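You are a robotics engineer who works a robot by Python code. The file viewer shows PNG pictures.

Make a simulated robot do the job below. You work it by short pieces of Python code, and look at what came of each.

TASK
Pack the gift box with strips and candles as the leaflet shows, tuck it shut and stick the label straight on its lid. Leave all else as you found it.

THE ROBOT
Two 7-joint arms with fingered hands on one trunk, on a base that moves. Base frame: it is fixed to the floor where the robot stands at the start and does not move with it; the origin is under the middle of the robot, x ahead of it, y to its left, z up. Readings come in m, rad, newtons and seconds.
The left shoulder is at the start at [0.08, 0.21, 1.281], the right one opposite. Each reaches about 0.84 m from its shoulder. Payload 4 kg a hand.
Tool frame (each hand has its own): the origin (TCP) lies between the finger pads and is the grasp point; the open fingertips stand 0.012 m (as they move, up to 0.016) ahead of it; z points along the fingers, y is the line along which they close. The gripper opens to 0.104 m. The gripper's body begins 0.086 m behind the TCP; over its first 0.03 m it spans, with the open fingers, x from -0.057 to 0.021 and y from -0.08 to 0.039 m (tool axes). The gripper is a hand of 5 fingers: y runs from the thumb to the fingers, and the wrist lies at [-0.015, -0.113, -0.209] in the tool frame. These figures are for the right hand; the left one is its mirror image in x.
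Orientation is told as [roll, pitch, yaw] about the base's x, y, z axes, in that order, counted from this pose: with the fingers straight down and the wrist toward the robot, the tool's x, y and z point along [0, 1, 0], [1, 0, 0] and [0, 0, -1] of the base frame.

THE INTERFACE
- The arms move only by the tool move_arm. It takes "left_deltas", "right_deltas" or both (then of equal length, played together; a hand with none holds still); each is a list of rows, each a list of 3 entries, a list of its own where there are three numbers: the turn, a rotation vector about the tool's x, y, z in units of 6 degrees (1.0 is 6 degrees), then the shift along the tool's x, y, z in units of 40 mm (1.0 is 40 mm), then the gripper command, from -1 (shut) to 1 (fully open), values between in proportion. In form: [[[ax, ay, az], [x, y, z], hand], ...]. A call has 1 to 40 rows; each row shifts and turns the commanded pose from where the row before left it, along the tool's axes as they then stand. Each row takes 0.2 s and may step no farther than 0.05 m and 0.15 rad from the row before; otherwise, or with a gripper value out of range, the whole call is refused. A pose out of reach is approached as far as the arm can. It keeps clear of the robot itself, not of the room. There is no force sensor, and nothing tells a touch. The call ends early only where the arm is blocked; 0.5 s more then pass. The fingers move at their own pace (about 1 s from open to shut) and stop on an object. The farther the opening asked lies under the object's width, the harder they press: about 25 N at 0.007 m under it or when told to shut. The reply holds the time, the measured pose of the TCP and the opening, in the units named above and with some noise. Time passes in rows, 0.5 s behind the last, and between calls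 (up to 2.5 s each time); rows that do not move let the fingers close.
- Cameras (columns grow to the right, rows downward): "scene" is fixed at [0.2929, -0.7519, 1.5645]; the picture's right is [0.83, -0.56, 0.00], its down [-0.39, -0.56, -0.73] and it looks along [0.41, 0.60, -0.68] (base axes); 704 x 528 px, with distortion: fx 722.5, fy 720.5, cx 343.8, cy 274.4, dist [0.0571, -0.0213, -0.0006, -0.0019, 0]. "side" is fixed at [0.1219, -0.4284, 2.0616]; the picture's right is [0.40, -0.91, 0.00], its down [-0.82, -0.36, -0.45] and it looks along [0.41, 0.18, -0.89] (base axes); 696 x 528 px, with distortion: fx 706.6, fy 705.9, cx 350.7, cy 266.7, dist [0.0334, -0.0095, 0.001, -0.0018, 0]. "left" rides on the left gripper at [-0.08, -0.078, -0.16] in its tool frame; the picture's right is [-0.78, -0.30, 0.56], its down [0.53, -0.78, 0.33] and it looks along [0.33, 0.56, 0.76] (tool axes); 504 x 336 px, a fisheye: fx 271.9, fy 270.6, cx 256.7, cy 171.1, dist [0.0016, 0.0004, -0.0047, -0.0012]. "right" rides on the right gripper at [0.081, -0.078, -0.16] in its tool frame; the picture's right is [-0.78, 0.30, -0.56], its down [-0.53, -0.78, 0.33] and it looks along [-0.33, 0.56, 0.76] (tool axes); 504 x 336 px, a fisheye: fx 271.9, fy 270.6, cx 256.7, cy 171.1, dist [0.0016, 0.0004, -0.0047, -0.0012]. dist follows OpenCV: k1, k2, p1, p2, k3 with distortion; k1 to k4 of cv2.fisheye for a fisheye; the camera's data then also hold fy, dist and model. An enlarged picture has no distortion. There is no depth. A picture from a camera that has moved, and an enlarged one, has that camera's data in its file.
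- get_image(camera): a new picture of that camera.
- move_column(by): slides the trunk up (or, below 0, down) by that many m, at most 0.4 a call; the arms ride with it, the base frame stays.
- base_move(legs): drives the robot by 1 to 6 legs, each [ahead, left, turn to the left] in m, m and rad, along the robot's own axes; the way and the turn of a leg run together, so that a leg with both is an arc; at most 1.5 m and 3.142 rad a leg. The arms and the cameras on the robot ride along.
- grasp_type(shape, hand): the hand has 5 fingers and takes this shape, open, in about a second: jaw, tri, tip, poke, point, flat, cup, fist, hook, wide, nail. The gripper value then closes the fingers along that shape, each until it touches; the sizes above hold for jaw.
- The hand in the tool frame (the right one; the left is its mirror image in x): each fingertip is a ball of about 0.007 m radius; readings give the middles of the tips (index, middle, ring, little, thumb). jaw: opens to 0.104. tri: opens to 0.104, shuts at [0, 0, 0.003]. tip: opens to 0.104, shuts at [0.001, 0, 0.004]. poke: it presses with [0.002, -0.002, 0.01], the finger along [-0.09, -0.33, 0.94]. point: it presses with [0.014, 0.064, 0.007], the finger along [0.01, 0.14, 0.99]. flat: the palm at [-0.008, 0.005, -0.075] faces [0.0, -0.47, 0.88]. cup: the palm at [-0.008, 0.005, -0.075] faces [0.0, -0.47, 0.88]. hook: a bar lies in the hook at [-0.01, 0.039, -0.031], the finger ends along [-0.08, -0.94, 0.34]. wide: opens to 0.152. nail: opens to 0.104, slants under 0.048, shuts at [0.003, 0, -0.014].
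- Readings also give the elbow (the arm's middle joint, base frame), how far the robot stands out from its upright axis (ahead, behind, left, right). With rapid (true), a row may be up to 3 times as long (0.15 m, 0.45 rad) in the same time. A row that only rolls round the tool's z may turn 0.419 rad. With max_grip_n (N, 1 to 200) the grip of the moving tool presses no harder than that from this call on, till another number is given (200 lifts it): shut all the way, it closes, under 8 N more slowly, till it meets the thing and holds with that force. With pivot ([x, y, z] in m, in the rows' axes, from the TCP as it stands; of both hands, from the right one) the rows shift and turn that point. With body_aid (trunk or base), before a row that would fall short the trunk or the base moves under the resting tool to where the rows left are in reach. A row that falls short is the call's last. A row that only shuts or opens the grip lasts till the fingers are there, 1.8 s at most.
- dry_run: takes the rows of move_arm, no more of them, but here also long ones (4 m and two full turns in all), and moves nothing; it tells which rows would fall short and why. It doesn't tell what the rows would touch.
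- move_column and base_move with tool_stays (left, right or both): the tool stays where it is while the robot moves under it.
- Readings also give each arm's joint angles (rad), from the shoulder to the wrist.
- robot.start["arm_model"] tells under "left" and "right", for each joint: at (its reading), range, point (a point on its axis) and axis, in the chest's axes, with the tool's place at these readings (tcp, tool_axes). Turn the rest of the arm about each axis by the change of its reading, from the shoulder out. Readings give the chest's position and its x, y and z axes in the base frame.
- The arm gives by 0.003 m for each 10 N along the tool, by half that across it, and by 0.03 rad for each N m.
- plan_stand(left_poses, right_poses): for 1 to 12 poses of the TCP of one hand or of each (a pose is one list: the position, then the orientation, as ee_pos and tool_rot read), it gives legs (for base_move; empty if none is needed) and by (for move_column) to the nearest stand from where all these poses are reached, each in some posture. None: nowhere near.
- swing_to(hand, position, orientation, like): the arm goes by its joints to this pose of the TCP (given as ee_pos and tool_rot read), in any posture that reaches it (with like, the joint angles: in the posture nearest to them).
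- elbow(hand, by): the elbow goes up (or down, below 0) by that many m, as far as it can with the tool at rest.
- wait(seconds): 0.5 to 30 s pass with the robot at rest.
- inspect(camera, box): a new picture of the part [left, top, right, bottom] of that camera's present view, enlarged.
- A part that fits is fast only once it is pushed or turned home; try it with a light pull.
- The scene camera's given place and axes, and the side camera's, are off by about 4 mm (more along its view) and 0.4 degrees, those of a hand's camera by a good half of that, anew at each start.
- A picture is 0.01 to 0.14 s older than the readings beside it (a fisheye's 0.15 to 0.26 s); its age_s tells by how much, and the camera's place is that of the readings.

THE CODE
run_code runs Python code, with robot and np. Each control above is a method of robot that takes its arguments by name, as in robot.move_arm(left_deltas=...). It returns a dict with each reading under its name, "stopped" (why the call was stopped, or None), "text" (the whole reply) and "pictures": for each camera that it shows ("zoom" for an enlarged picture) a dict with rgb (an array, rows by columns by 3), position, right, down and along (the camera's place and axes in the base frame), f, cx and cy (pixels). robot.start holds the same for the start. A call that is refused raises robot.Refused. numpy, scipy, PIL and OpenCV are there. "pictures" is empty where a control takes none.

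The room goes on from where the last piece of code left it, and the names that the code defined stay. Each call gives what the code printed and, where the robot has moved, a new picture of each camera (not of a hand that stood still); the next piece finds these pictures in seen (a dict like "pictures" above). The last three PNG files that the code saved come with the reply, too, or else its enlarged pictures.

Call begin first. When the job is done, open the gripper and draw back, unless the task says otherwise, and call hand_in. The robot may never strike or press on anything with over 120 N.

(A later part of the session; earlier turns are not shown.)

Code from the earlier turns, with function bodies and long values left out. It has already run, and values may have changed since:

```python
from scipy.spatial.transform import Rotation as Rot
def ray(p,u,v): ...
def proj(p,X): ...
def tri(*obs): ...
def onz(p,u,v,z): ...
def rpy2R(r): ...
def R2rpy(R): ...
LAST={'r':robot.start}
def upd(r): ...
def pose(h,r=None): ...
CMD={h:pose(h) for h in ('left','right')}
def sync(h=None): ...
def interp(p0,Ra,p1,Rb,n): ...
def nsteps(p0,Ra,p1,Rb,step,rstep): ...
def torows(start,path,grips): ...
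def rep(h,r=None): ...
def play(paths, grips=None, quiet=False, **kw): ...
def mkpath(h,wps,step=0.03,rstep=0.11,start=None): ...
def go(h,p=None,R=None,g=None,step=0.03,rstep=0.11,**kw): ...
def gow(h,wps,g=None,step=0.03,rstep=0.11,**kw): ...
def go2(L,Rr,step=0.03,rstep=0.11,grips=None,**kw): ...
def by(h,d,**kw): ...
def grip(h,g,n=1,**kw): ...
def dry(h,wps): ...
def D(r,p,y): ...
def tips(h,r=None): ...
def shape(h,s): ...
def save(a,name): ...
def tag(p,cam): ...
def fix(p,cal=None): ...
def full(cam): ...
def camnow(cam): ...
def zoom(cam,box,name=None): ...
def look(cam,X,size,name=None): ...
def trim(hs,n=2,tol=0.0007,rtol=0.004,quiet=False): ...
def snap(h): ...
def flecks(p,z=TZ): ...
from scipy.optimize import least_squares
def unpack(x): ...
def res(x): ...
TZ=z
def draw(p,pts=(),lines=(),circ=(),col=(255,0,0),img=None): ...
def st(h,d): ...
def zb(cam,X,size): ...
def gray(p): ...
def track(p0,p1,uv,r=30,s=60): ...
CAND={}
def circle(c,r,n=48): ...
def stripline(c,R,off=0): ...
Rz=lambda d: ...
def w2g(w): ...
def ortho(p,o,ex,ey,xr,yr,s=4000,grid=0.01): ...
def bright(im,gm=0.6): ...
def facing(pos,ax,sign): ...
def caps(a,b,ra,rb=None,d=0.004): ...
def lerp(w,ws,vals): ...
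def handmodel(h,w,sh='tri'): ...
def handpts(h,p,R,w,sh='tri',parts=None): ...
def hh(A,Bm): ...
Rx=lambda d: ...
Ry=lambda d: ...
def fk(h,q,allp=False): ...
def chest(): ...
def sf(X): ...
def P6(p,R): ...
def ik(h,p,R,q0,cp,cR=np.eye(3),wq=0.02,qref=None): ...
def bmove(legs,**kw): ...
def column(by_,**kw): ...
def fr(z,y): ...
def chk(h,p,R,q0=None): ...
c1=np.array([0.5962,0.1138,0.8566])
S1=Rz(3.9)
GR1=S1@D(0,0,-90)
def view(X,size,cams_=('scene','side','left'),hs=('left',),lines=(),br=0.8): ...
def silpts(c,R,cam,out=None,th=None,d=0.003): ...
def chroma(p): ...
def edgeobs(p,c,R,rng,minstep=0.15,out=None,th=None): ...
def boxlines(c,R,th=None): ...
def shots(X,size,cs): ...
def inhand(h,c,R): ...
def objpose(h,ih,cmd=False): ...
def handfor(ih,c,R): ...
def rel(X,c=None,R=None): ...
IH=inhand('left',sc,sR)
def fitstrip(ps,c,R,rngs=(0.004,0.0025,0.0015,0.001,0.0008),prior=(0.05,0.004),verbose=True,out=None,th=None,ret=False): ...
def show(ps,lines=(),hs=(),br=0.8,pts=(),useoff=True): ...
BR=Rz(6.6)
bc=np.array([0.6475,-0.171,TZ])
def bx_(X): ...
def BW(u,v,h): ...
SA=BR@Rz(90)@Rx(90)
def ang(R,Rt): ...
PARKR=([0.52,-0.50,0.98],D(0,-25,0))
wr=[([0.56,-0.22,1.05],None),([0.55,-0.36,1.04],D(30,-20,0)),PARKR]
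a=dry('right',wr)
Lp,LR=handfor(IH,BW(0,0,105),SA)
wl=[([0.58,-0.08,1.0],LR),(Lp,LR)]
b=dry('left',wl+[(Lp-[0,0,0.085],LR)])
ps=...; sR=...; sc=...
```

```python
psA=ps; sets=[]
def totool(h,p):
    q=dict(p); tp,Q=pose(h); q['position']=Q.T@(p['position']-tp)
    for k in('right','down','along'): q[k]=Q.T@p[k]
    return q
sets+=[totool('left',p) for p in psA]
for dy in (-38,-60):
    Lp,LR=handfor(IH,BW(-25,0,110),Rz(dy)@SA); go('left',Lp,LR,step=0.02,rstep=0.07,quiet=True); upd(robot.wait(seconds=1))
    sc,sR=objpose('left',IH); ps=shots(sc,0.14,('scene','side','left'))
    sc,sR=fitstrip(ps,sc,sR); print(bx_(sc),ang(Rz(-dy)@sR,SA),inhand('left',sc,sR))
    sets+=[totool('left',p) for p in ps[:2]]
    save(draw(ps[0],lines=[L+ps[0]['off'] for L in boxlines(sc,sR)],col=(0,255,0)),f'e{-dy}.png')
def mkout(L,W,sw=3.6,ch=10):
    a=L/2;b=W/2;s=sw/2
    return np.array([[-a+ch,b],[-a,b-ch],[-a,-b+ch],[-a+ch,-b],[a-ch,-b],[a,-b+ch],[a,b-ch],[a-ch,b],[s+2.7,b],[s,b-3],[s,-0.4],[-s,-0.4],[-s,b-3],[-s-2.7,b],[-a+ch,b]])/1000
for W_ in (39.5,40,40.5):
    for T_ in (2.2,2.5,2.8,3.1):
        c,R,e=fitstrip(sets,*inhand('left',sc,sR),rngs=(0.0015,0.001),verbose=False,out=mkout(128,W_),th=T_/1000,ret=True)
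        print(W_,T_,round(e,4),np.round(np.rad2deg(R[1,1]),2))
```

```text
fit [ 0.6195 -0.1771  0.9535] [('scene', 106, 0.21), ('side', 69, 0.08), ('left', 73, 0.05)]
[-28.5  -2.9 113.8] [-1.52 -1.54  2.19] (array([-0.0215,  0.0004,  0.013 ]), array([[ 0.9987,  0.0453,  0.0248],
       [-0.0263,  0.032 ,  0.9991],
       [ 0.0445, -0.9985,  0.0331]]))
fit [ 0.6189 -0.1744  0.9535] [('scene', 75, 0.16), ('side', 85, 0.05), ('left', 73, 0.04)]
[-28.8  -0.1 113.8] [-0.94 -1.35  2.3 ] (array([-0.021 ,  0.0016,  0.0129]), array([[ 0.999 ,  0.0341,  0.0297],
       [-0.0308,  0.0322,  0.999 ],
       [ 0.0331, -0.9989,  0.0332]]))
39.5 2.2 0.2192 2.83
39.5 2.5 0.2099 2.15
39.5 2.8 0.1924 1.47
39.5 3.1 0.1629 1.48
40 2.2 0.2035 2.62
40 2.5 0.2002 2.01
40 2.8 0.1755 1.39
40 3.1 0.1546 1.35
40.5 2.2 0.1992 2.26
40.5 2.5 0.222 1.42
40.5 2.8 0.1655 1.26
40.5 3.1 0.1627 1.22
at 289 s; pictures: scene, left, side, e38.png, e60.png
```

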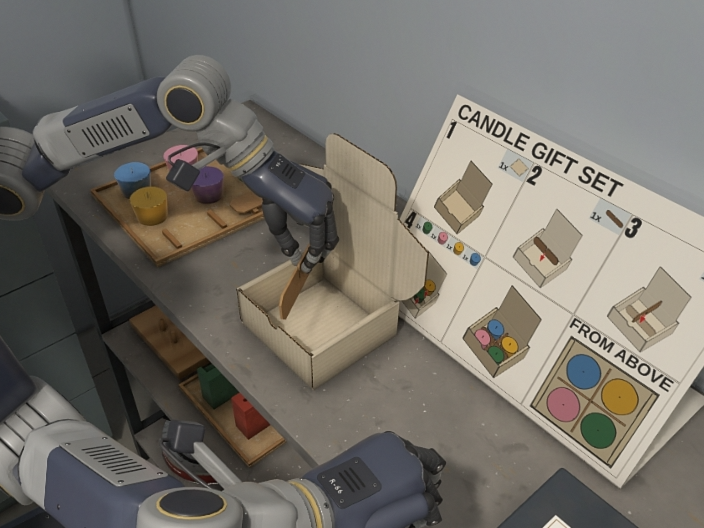

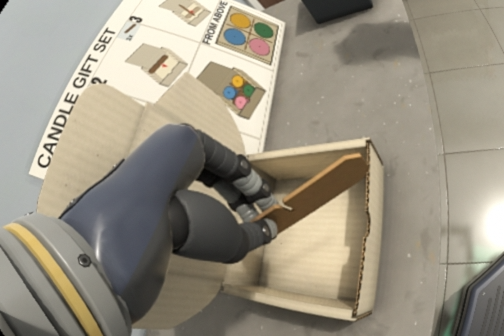

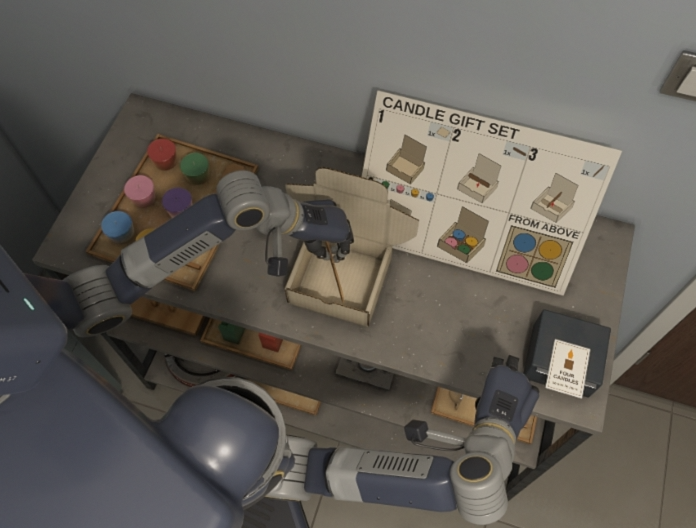

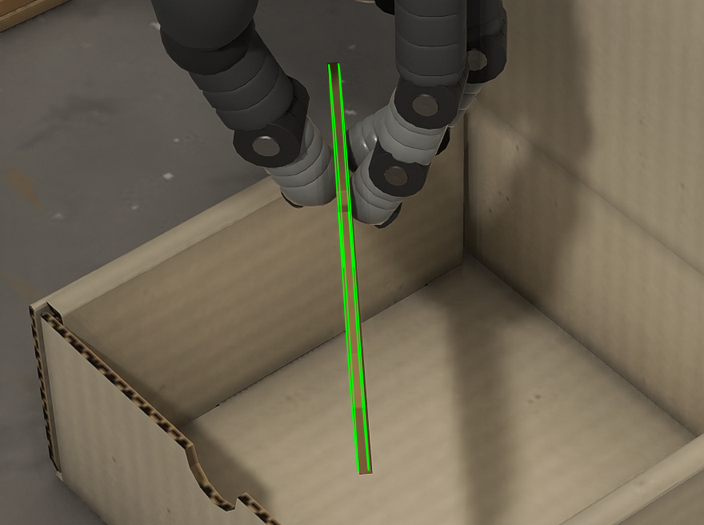

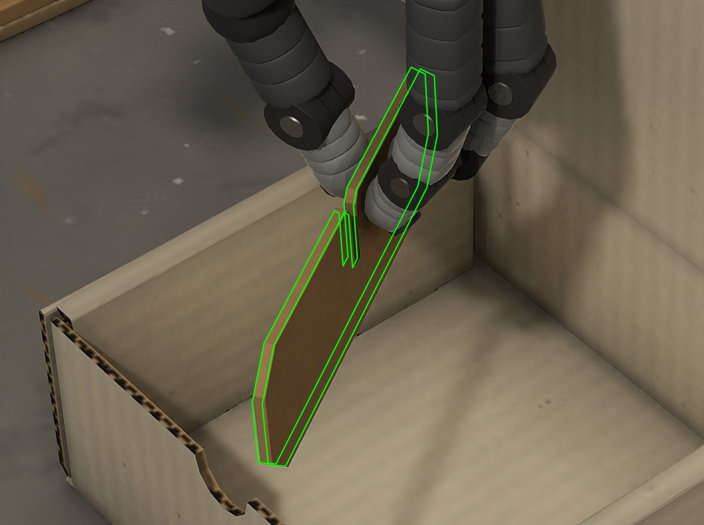

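```python
ST=0.003; OUT=mkout(128,40)
sc,sR=fitstrip(ps,sc,sR); IH=inhand('left',sc,sR); print(IH)
def meas(h='left',cs=('scene','side','left'),size=0.15,target=None,guess=None,**kw):
    global sc,sR,ps,IH
    upd(robot.wait(seconds=0.6))
    sc,sR=guess or objpose(h,IH); ps=shots(sc,size,cs); sc,sR=fitstrip(ps,sc,sR,**kw)
    if guess is None: IH=inhand(h,sc,sR)
    print('   at',bx_(sc),'ang',ang(sR,SA if target is None else target))
def servo(c,R,h='left',rot=True,**kw):
    dR=R@sR.T if rot else np.eye(3); p,Q=CMD[h]
    return go(h,np.array(c)+dR@(p-sc),dR@Q,quiet=True,**kw)
servo(BW(0,0,95),SA,step=0.02,rstep=0.07); meas()
servo(BW(0,0,60),SA,step=0.008); meas()
servo(BW(0,0,30),SA,step=0.006); meas()
show(ps,boxlines(sc,sR))
```

```text
fit [ 0.6198 -0.1738  0.9529] [('scene', 75, 0.04), ('side', 85, 0.03), ('left', 73, 0.03)]
(array([-0.0199,  0.0016,  0.0135]), array([[ 0.9989,  0.0354,  0.0293],
       [-0.0301,  0.0218,  0.9993],
       [ 0.0348, -0.9991,  0.0229]]))
fit [ 0.6474 -0.1692  0.9323] [('scene', 80, 0.03), ('side', 31, 0.06), ('left', 73, 0.03)]
   at [ 0.1  1.8 92.6] ang [-0.16  0.06  0.06]
fit [ 0.6472 -0.1711  0.9012] [('scene', 76, 0.03), ('side', 29, 0.08), ('left', 72, 0.06)]
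   at [-0.3 -0.1 61.4] ang [ 1.31 -0.3  -0.13]
fit [ 0.6483 -0.1724  0.8686] [('scene', 59, 0.03), ('side', 31, 0.07), ('left', 72, 0.05)]
   at [ 0.7 -1.5 28.9] ang [ 0.4  -0.01 -0.03]
at 297 s; pictures: scene, left, side, scene.png, side.png, left.png
```

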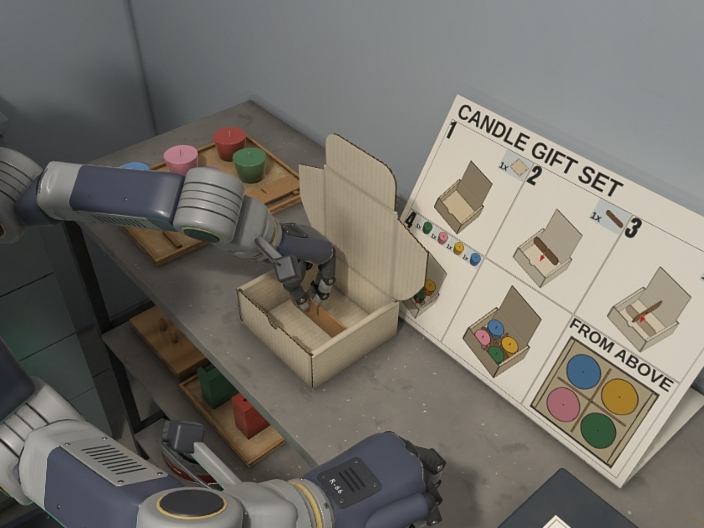

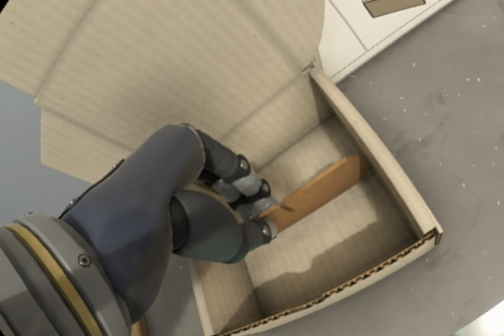

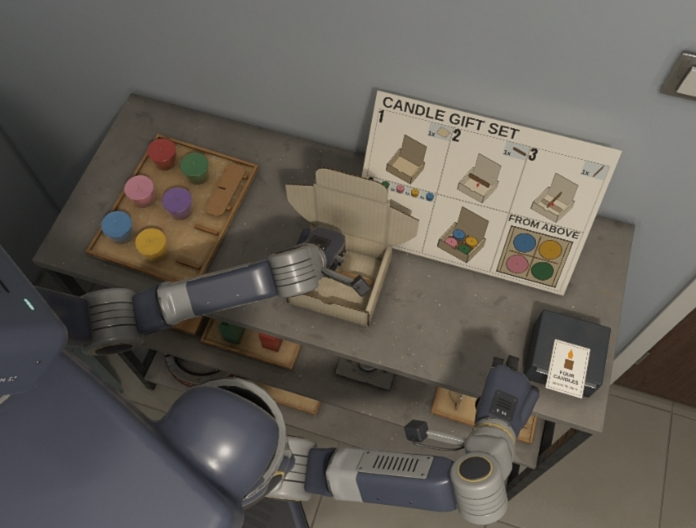

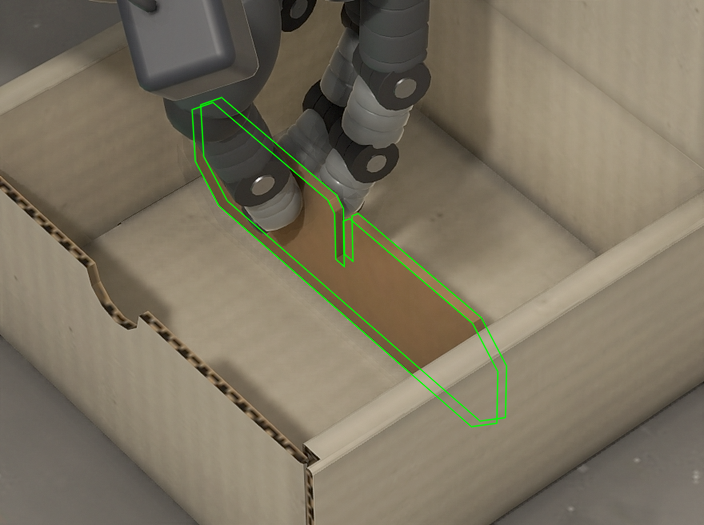

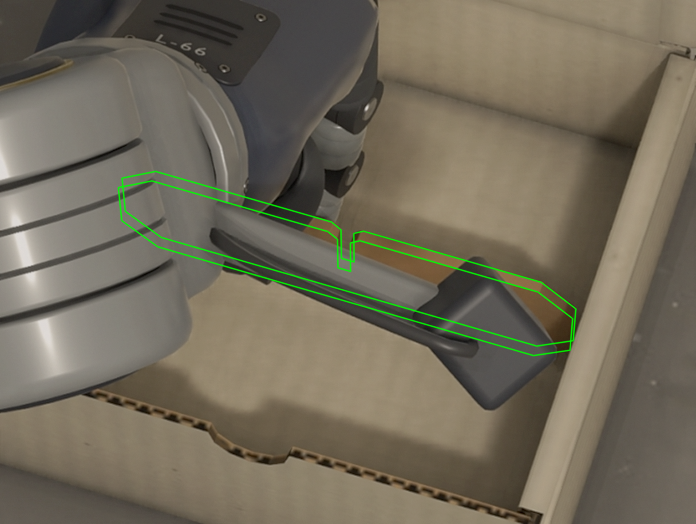

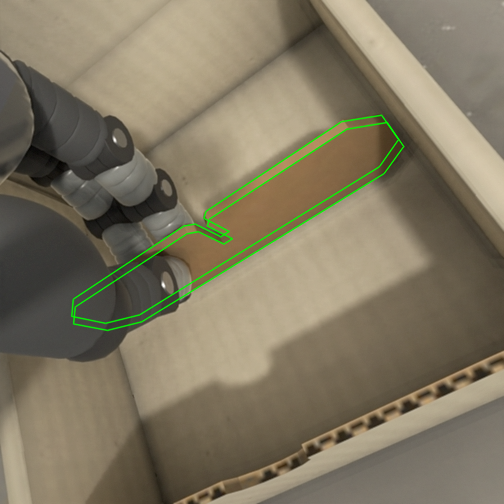

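```python
servo(BW(0,0,26),SA,step=0.002); meas(); rep('left')
for i in range(3):
    by('left',[0,0,-0.0017],quiet=True); meas(); print('   hand',bx_(pose('left')[0]),bx_(CMD['left'][0]),np.round(IH[0]*1000,1))
show(ps,boxlines(sc,sR))
```

```text
fit [ 0.6468 -0.1699  0.8656] [('scene', 59, 0.05), ('side', 29, 0.07), ('left', 72, 0.05)]
   at [-0.5  1.1 25.9] ang [-0.05  0.37 -0.08]
left pos [ 0.6415 -0.1515  0.8804] rpy [ 0.5 -0.9  4.9] w 0.0 err mm [-3.7 -2.6  0.8] deg [-0.1  0.1 -0.2] q [-0.63  0.62 -0.34  1.13 -0.38 -1.37  1.03]
fit [ 0.6467 -0.1696  0.8642] [('scene', 59, 0.06), ('side', 30, 0.08), ('left', 72, 0.06)]
   at [-0.7  1.5 24.5] ang [-0.42  0.4  -0.25]
   hand [-2.7 21.2 38.8] [ 0.3 22.2 38.2] [-19.8   2.3  14.1]
fit [ 0.6455 -0.17    0.8628] [('scene', 58, 0.06), ('side', 31, 0.07), ('left', 74, 0.05)]
   at [-1.9  1.2 23.1] ang [ 0.59  2.93 -2.97]
   hand [-2.4 20.4 38. ] [ 0.3 22.2 36.5] [-19.3   0.8  14.7]
fit [ 0.6454 -0.17    0.8627] [('scene', 58, 0.05), ('side', 30, 0.09), ('left', 73, 0.05)]
   at [-2.   1.2 22.9] ang [ 0.64  2.67 -2.95]
   hand [-2.3 20.1 37.7] [ 0.3 22.2 34.8] [-19.    0.6  14.6]
at 302 s; pictures: scene, left, side, scene.png, side.png, left.png
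```

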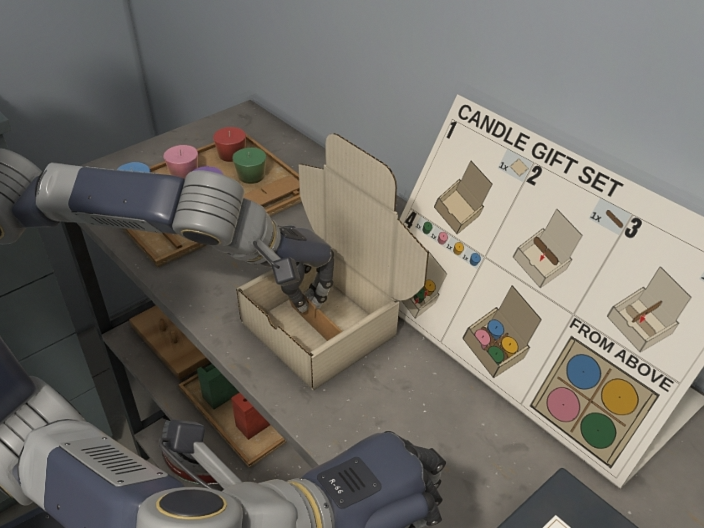

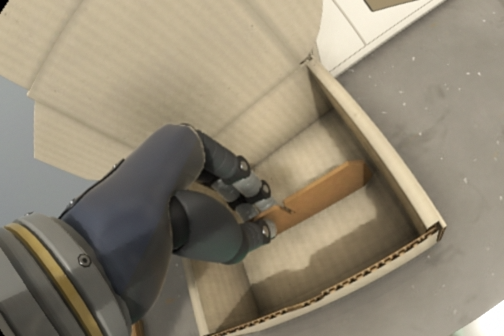

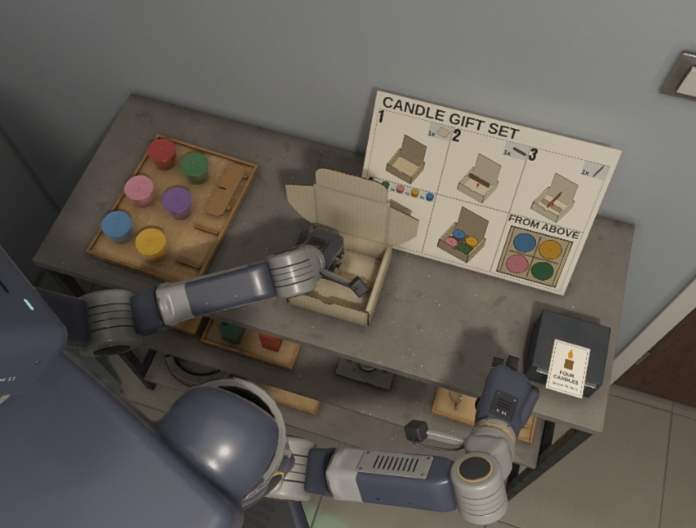

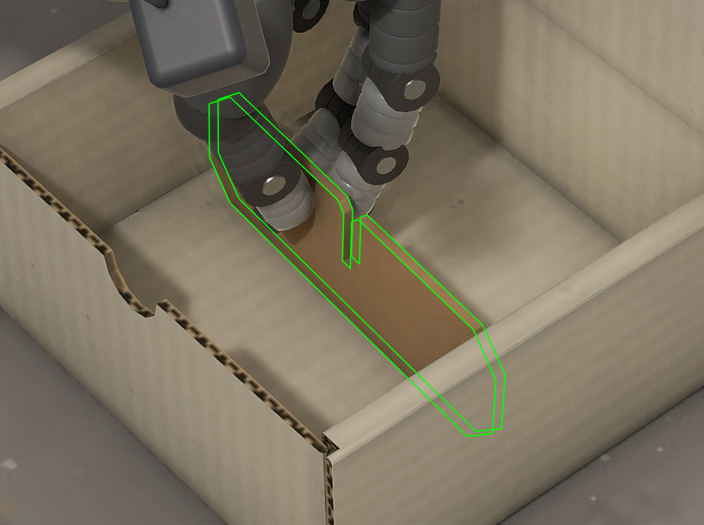

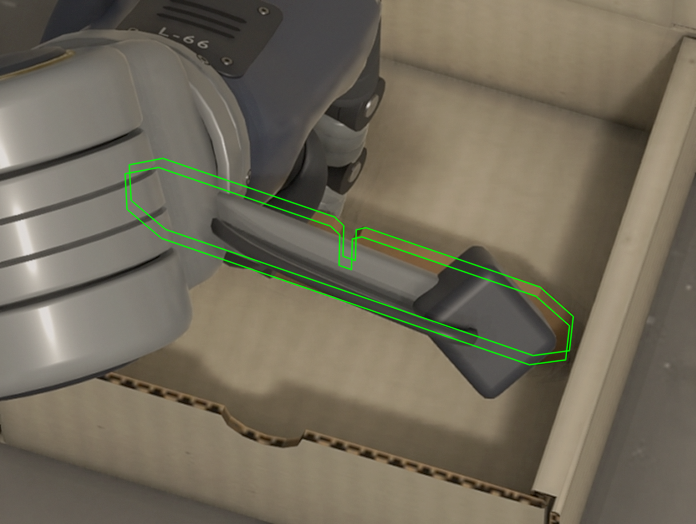

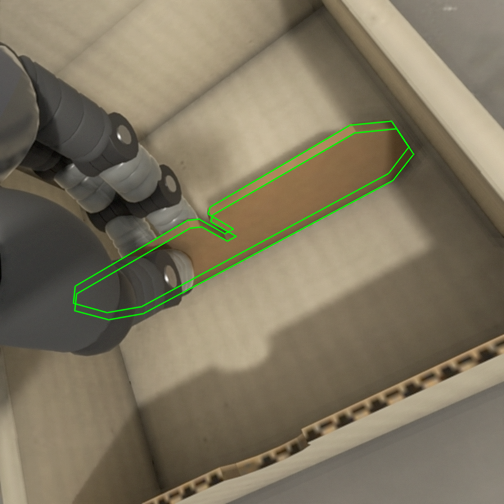

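```python
by('left',[0,0,0.004],step=0.002,quiet=True); meas(); print('   hand',bx_(pose('left')[0]),bx_(CMD['left'][0]))
servo(BW(0,0,25),SA); meas(); print('   hand',bx_(pose('left')[0]),bx_(CMD['left'][0]))
```

```text
fit [ 0.6456 -0.17    0.865 ] [('scene', 59, 0.03), ('side', 32, 0.11), ('left', 72, 0.05)]
   at [-1.8  1.2 25.2] ang [ 1.03  2.56 -2.61]
   hand [-2.3 20.2 40.5] [ 0.3 22.2 38.8]
fit [ 0.6479 -0.1709  0.8649] [('scene', 58, 0.06), ('side', 39, 0.1), ('left', 73, 0.1)]
   at [ 0.4  0.1 25.2] ang [-2.03 -0.14 -0.61]
   hand [-1.4 19.2 41. ] [ 0.4 21.3 38.3]
at 305 s; pictures: scene, side, 460_zoom.png, 461_zoom.png, 462_zoom.png
```

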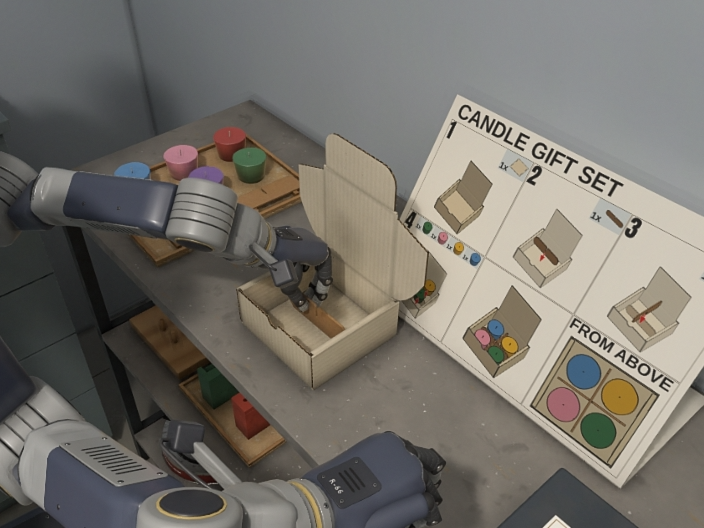

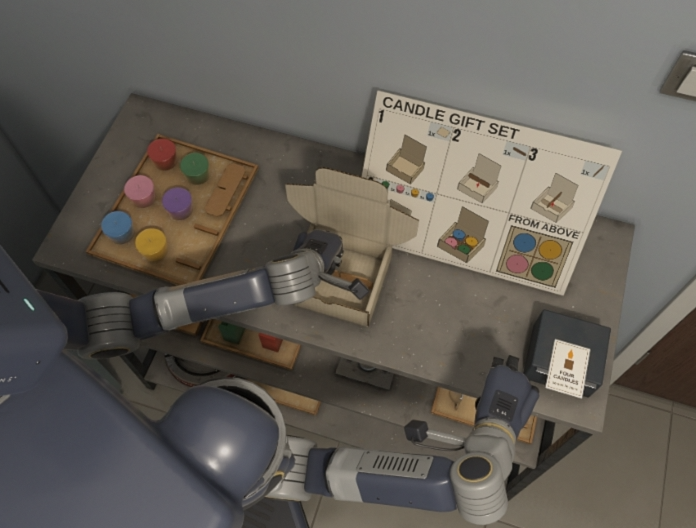

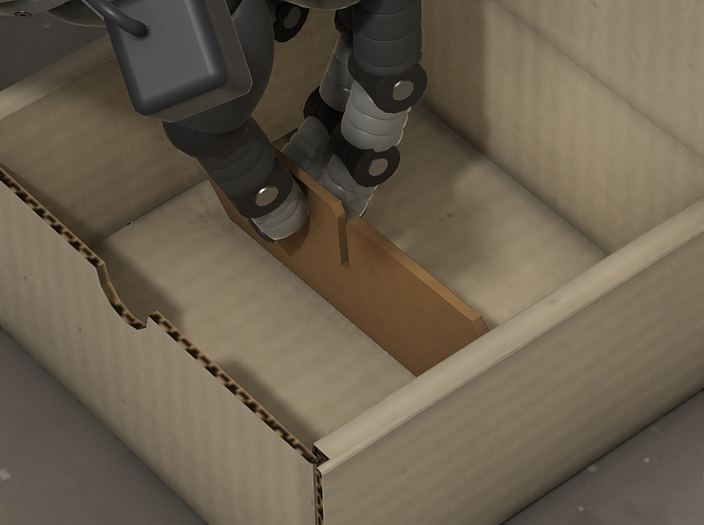

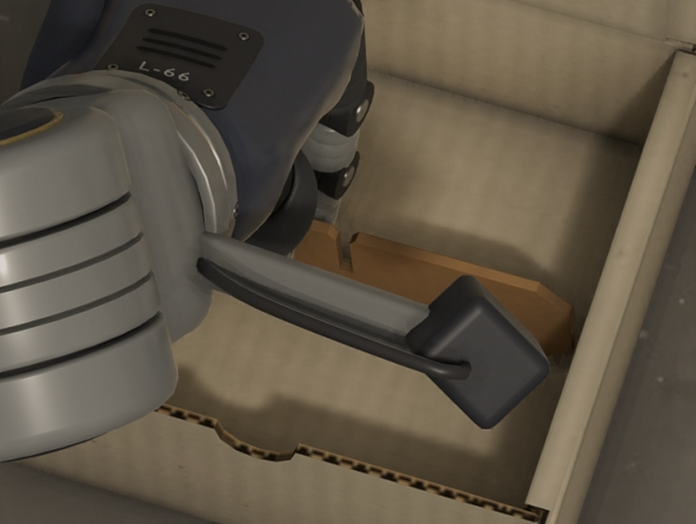

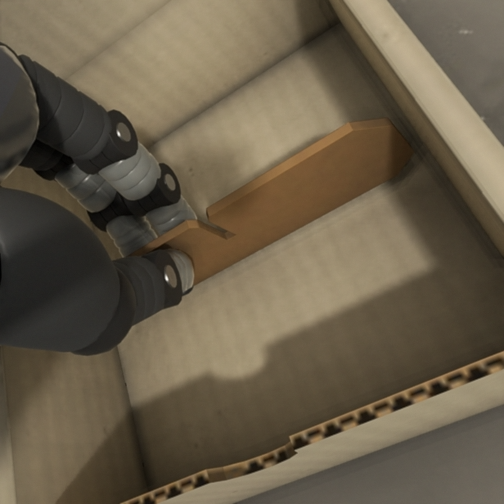

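```python
def rotabout(h,rv_deg,c,frame=None,**kw):
    F=BR if frame is None else frame
    dR=Rot.from_rotvec(F@np.deg2rad(rv_deg)).as_matrix(); p,Q=CMD[h]
    return go(h,np.array(c)+dR@(p-c),dR@Q,quiet=True,**kw)
rotabout('left',[1.0,0,0],sc); meas()
by('left',[0,0,(23.5-bx_(sc)[2])/1000],quiet=True); meas()
if abs(ang(sR,SA)[1])<1.2 and bx_(sc)[2]<24.2:
    grip('left',w2g(0.006),n=4); meas(guess=(sc,sR)); print(bx_(tips('left')[[0,1,4]]))
show(ps,boxlines(sc,sR))
```

```text
fit [ 0.6476 -0.1708  0.8659] [('scene', 58, 0.06), ('side', 38, 0.11), ('left', 73, 0.06)]
   at [ 0.1  0.2 26.2] ang [-1.68 -0.35 -1.08]
fit [ 0.647  -0.1706  0.8626] [('scene', 54, 0.07), ('side', 37, 0.1), ('left', 73, 0.08)]
   at [-0.4  0.4 22.9] ang [ 0.18 -0.43 -0.86]
left pos [ 0.6426 -0.1523  0.8774] rpy [ 0.4 -3.7  7.5] w 0.0061 err mm [-2.9 -2.3  1.7] deg [-0.2 -0.1 -0.2] q [-0.65  0.61 -0.35  1.12 -0.44 -1.37  1.12]
fit [ 0.6479 -0.1704  0.8619] [('scene', 50, 0.06), ('side', 38, 0.13), ('left', 76, 0.07)]
   at [ 0.5  0.6 22.2] ang [ 0.4   0.19 -1.25]
[[  7.7   9.3  33.9]
 [  7.4  27.9  34.7]
 [-13.4  19.6  33.4]]
at 309 s; pictures: scene, left, side, scene.png, side.png, left.png
```

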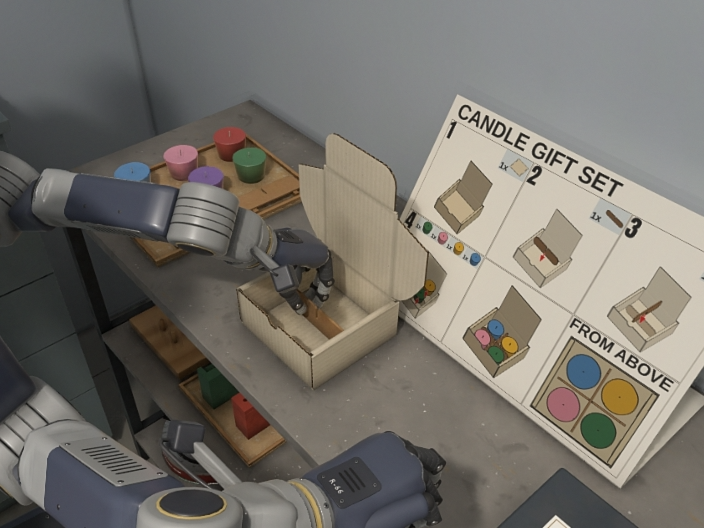

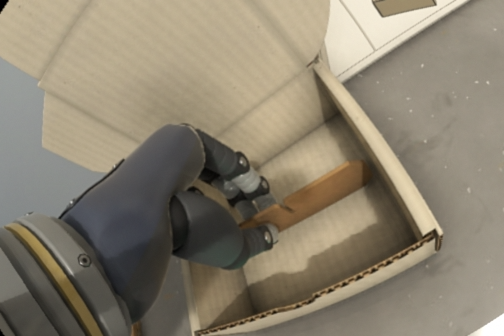

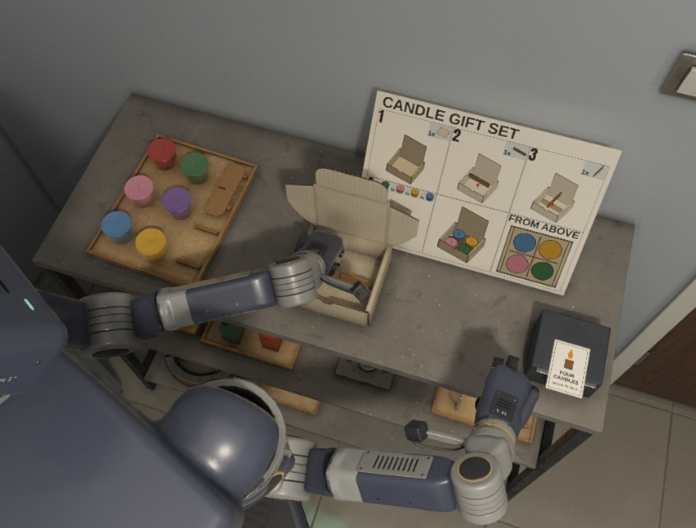

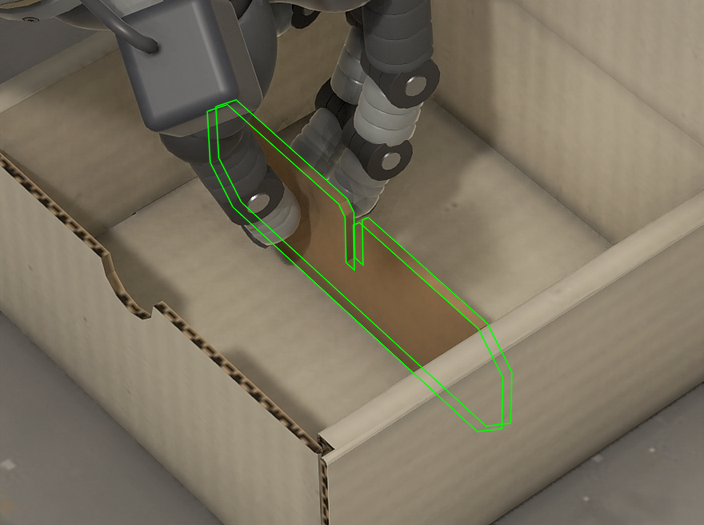

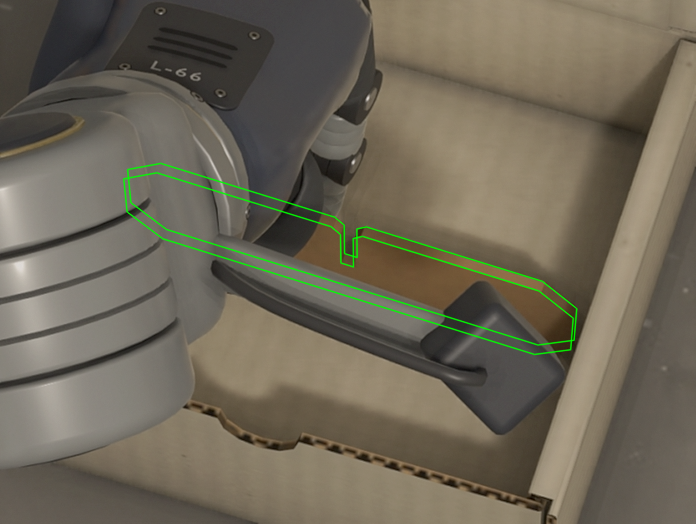

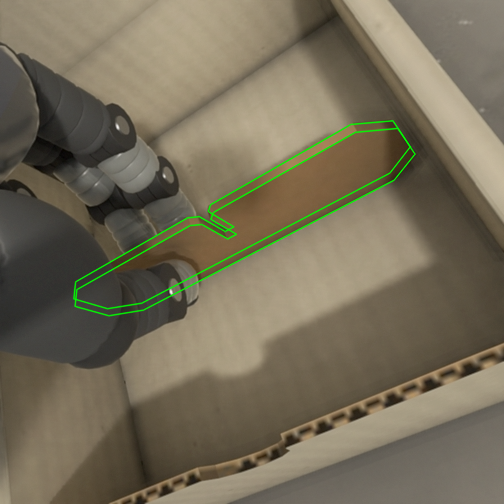

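```python
grip('left',w2g(0.014),n=3,quiet=True); meas(guess=(sc,sR))
if abs(ang(sR,SA)[1])<1.5:
    grip('left',w2g(0.02),n=3,quiet=True)
    by('left',[0,0,0.03],step=0.005,quiet=True); by('left',[-0.01,0,0.08],step=0.02,quiet=True)
    go('left',[0.58,0.03,1.0],D(0,-5,-20))
    meas(guess=(sc,sR),cs=('scene','side','left'))
    A_c,A_R=sc.copy(),sR.copy()
show(ps,boxlines(sc,sR))
```

```text
fit [ 0.6476 -0.1706  0.8627] [('scene', 51, 0.06), ('side', 38, 0.12), ('left', 76, 0.08)]
   at [ 0.1  0.4 23. ] ang [ 0.57  0.25 -1.19]
left pos [0.5773 0.0292 1.0031] rpy [ -0.3  -5.3 -19.8] w 0.0195 err mm [-2.7 -0.8  3.1] deg [-0.4 -0.2  0.2] q [-0.18  0.22 -0.2   2.09  0.01 -1.57  0.05]
fit [ 0.6475 -0.171   0.8629] [('scene', 74, 0.07), ('side', 104, 0.07), ('left', 90, 0.07)]
   at [-0.  -0.  23.2] ang [-0.14  0.15 -1.57]
at 317 s; pictures: scene, left, side, scene.png, side.png, left.png
```

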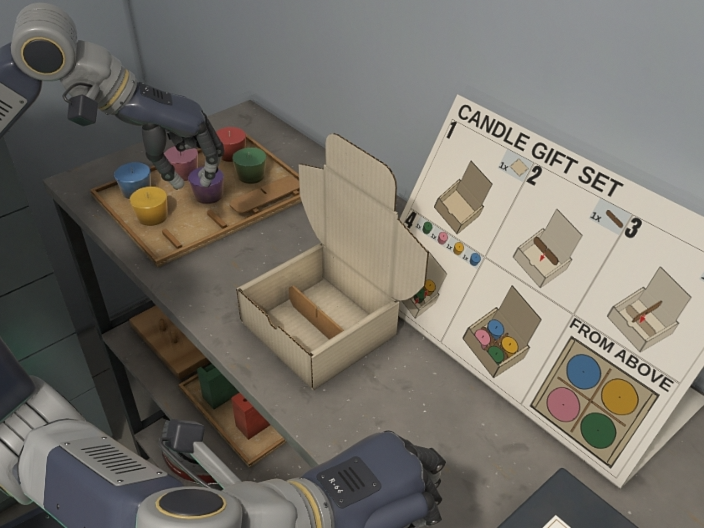

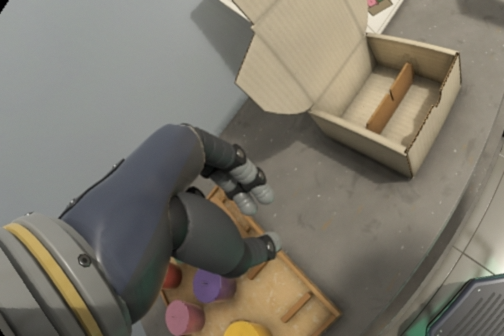

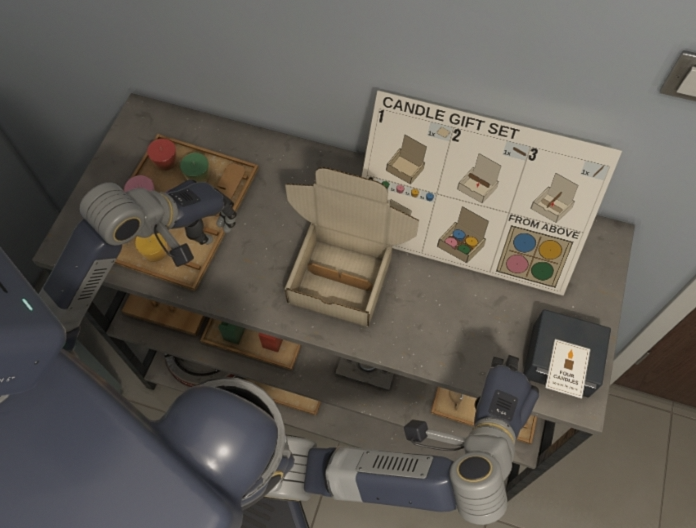

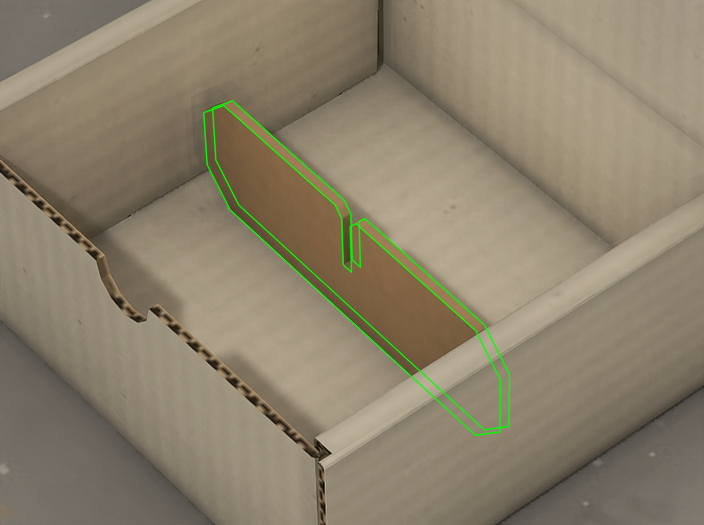

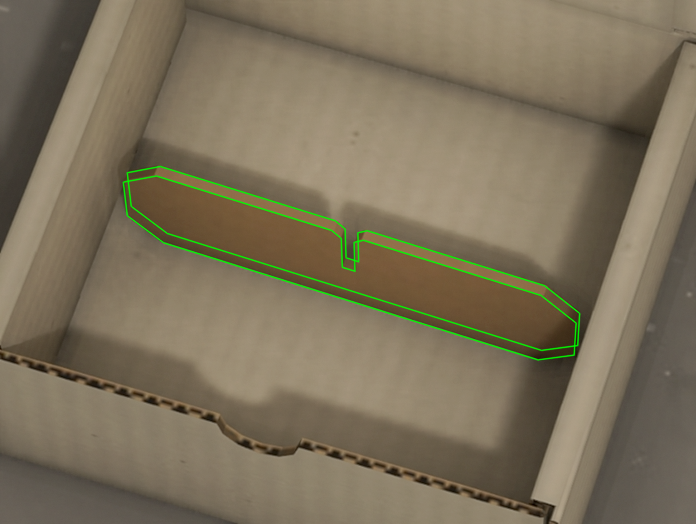

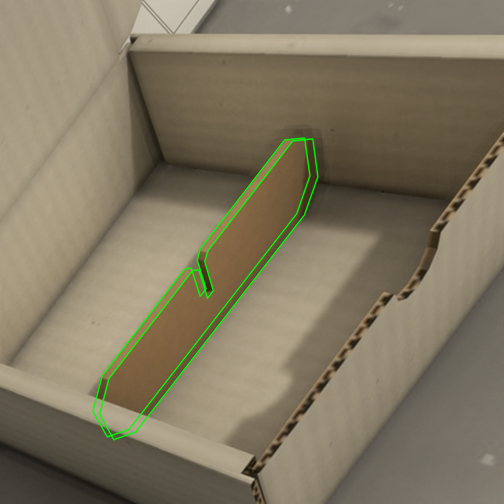

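```python
go('left',[0.60,0.20,1.02],D(0,-15,-10),quiet=True); upd(robot.wait(seconds=0.6))
c2g=np.array([0.7355,0.1235,0.8553])
ps=shots(c2g+[-0.01,0.02,0],0.17,('scene','side','left'))
c2,S2=fitstrip(ps,c2g,Rz(3.9),prior=(0.01,0.003)); print(np.rad2deg(Rot.from_matrix(S2).as_euler('xyz')))
L=boxlines(c2,S2)
for n in CAND: CAND[n][2]=0.8855
for n in('purple','green'): L.append(circle(CAND[n],0.028))
show(ps,L)
def candle_clear(Hp,names=None,pos=None):
    best=(9,)
    for n,X in (pos or CAND).items():
        if names and n not in names: continue
        for k,v in Hp.items():
            r=np.hypot(v[:,0]-X[0],v[:,1]-X[1]); dz=v[:,2]-X[2]; rc=0.028+np.clip(dz,-0.039,0)*0.12
            d=np.where(dz>0,np.hypot(np.clip(r-rc,0,None),dz),r-rc)-v[:,3]
            if d.min()<best[0]: best=(round(float(d.min()),4),n,k)
    return best
for a in(-22,-19,-16,-13):
    print(a,[candle_clear(handpts('left',c2+Rz(3.9)@[a/1000,s/1000,dz/1000],GR1,w/1000)) for s,w,dz in((2,52,7),(4.5,46,4))])
print(candle_clear(handpts('left',c1+Rz(3.9)@[0.012,0.0045,0.004],GR1,0.054)))
```

```text
fit [0.7388 0.1254 0.8519] [('scene', 53, 0.28), ('side', 74, 0.24), ('left', 43, 0.19)]
[ 0.3373 -0.34    4.0571]
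-22 [(0.0078, 'green', 'thumb'), (0.0076, 'green', 'thumb')]
-19 [(0.0053, 'green', 'thumb'), (0.0051, 'green', 'thumb')]
-16 [(0.0029, 'green', 'thumb'), (0.0027, 'green', 'thumb')]
-13 [(0.0006, 'green', 'thumb'), (0.0003, 'green', 'thumb')]
(0.0097, 'yellow', 'thumb')
at 320 s; pictures: scene, left, side, scene.png, side.png, left.png
```

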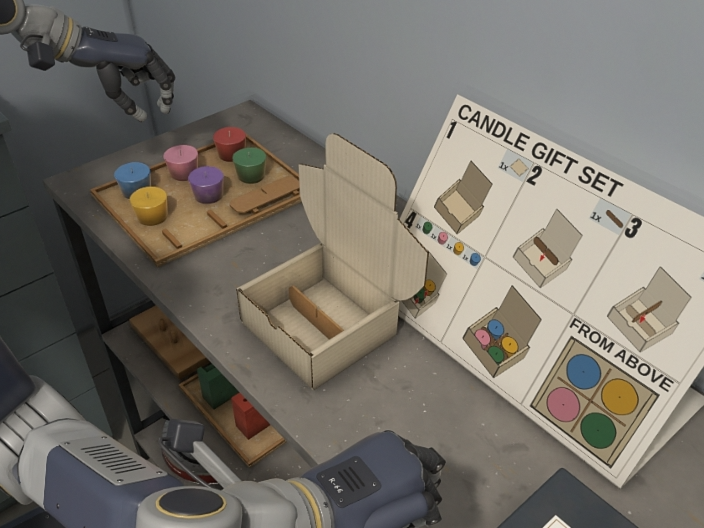

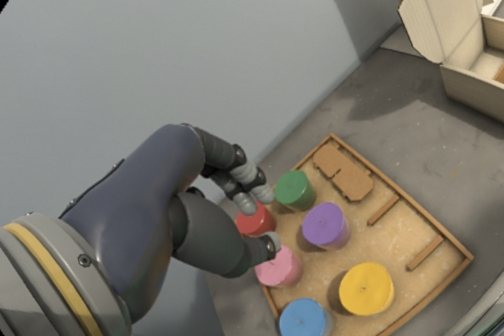

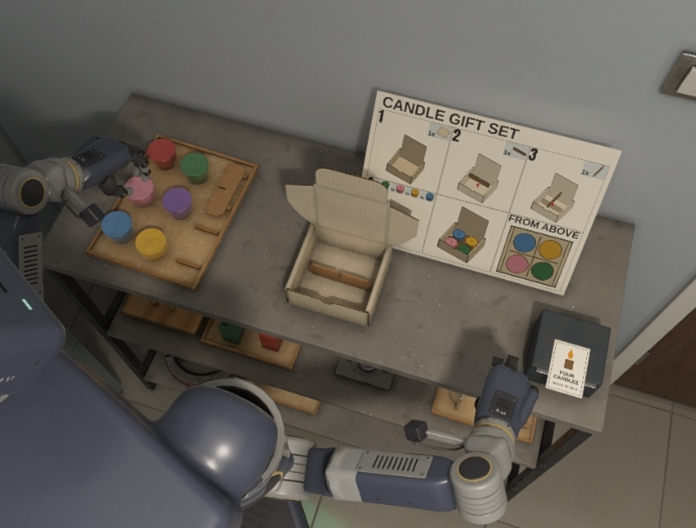

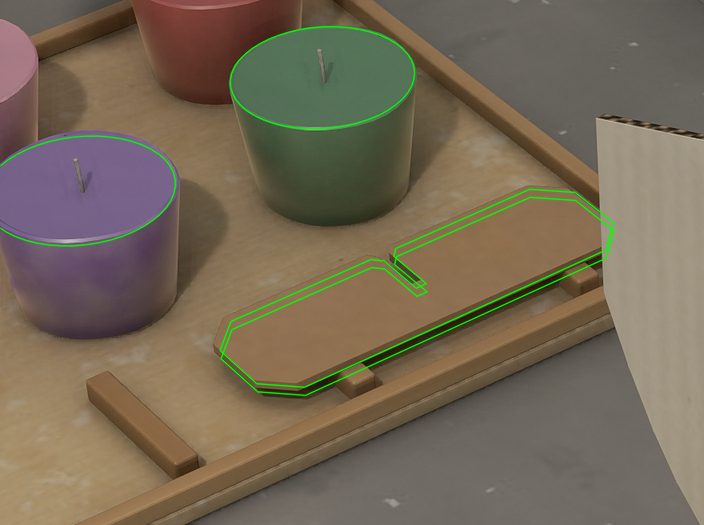

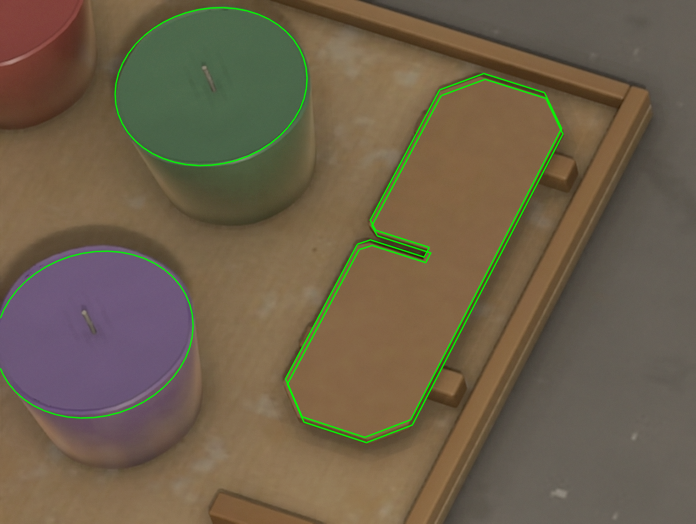

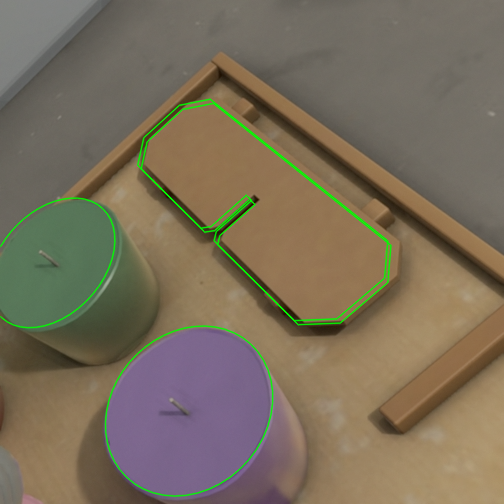

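```python
c2=np.array([0.7358,0.1229,0.8566])
print([candle_clear(handpts('left',c2+S1@[-0.0135,s/1000,dz/1000],GR1,w/1000)) for s,w,dz in((3,54,7),(5,54,5),(5,46,2))])
Gp=c2+S1@[-0.0135,0.003,0]
r=dry('left',[([Gp[0],Gp[1],0.96],GR1),([Gp[0],Gp[1],0.858],GR1)])
go('left',[Gp[0],Gp[1],0.96],GR1,g=w2g(0.054),quiet=True)
go('left',[Gp[0],Gp[1],0.89],step=0.015,quiet=True); trim('left',n=1)
go('left',[Gp[0],Gp[1],0.868],step=0.006); upd(robot.wait(seconds=0.5))
V=view(Gp+[0,0.005,0.005],0.14,lines=[stripline(c2,S1)])
print(rel(tips('left')[[0,1,4]],c2,S1))
```

```text
[(0.0038, 'green', 'thumb'), (0.0027, 'green', 'thumb'), (0.0043, 'green', 'thumb')]
every row is in reach
left fingertips at the last pose, as now bent (base frame): [[0.712, 0.106, 0.856], [0.73, 0.107, 0.856], [0.744, 0.132, 0.915], [0.755, 0.134, 0.922], [0.718, 0.141, 0.857]]
left pos [0.7212 0.1256 0.8901] rpy [ -0.3   0.2 -86.1] w 0.0526 err mm [-0.9  0.6  0.1] deg [ 0.2  0.3 -0. ] q [ 0.16  0.85 -0.12  0.77  0.73 -1.61 -1.56]
left pos [0.7202 0.1235 0.8688] rpy [ -0.3   0.2 -86.1] w 0.0526 err mm [-1.9 -1.5  0.8] deg [ 0.2  0.3 -0. ] q [ 0.16  0.84 -0.12  0.7   0.73 -1.56 -1.6 ]
[[-24.1 -33.1   7.9]
 [ -7.4 -33.2   8.6]
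 [-15.2  36.8   9.4]]
at 328 s; pictures: scene, left, side, scene.png, side.png, left.png
```

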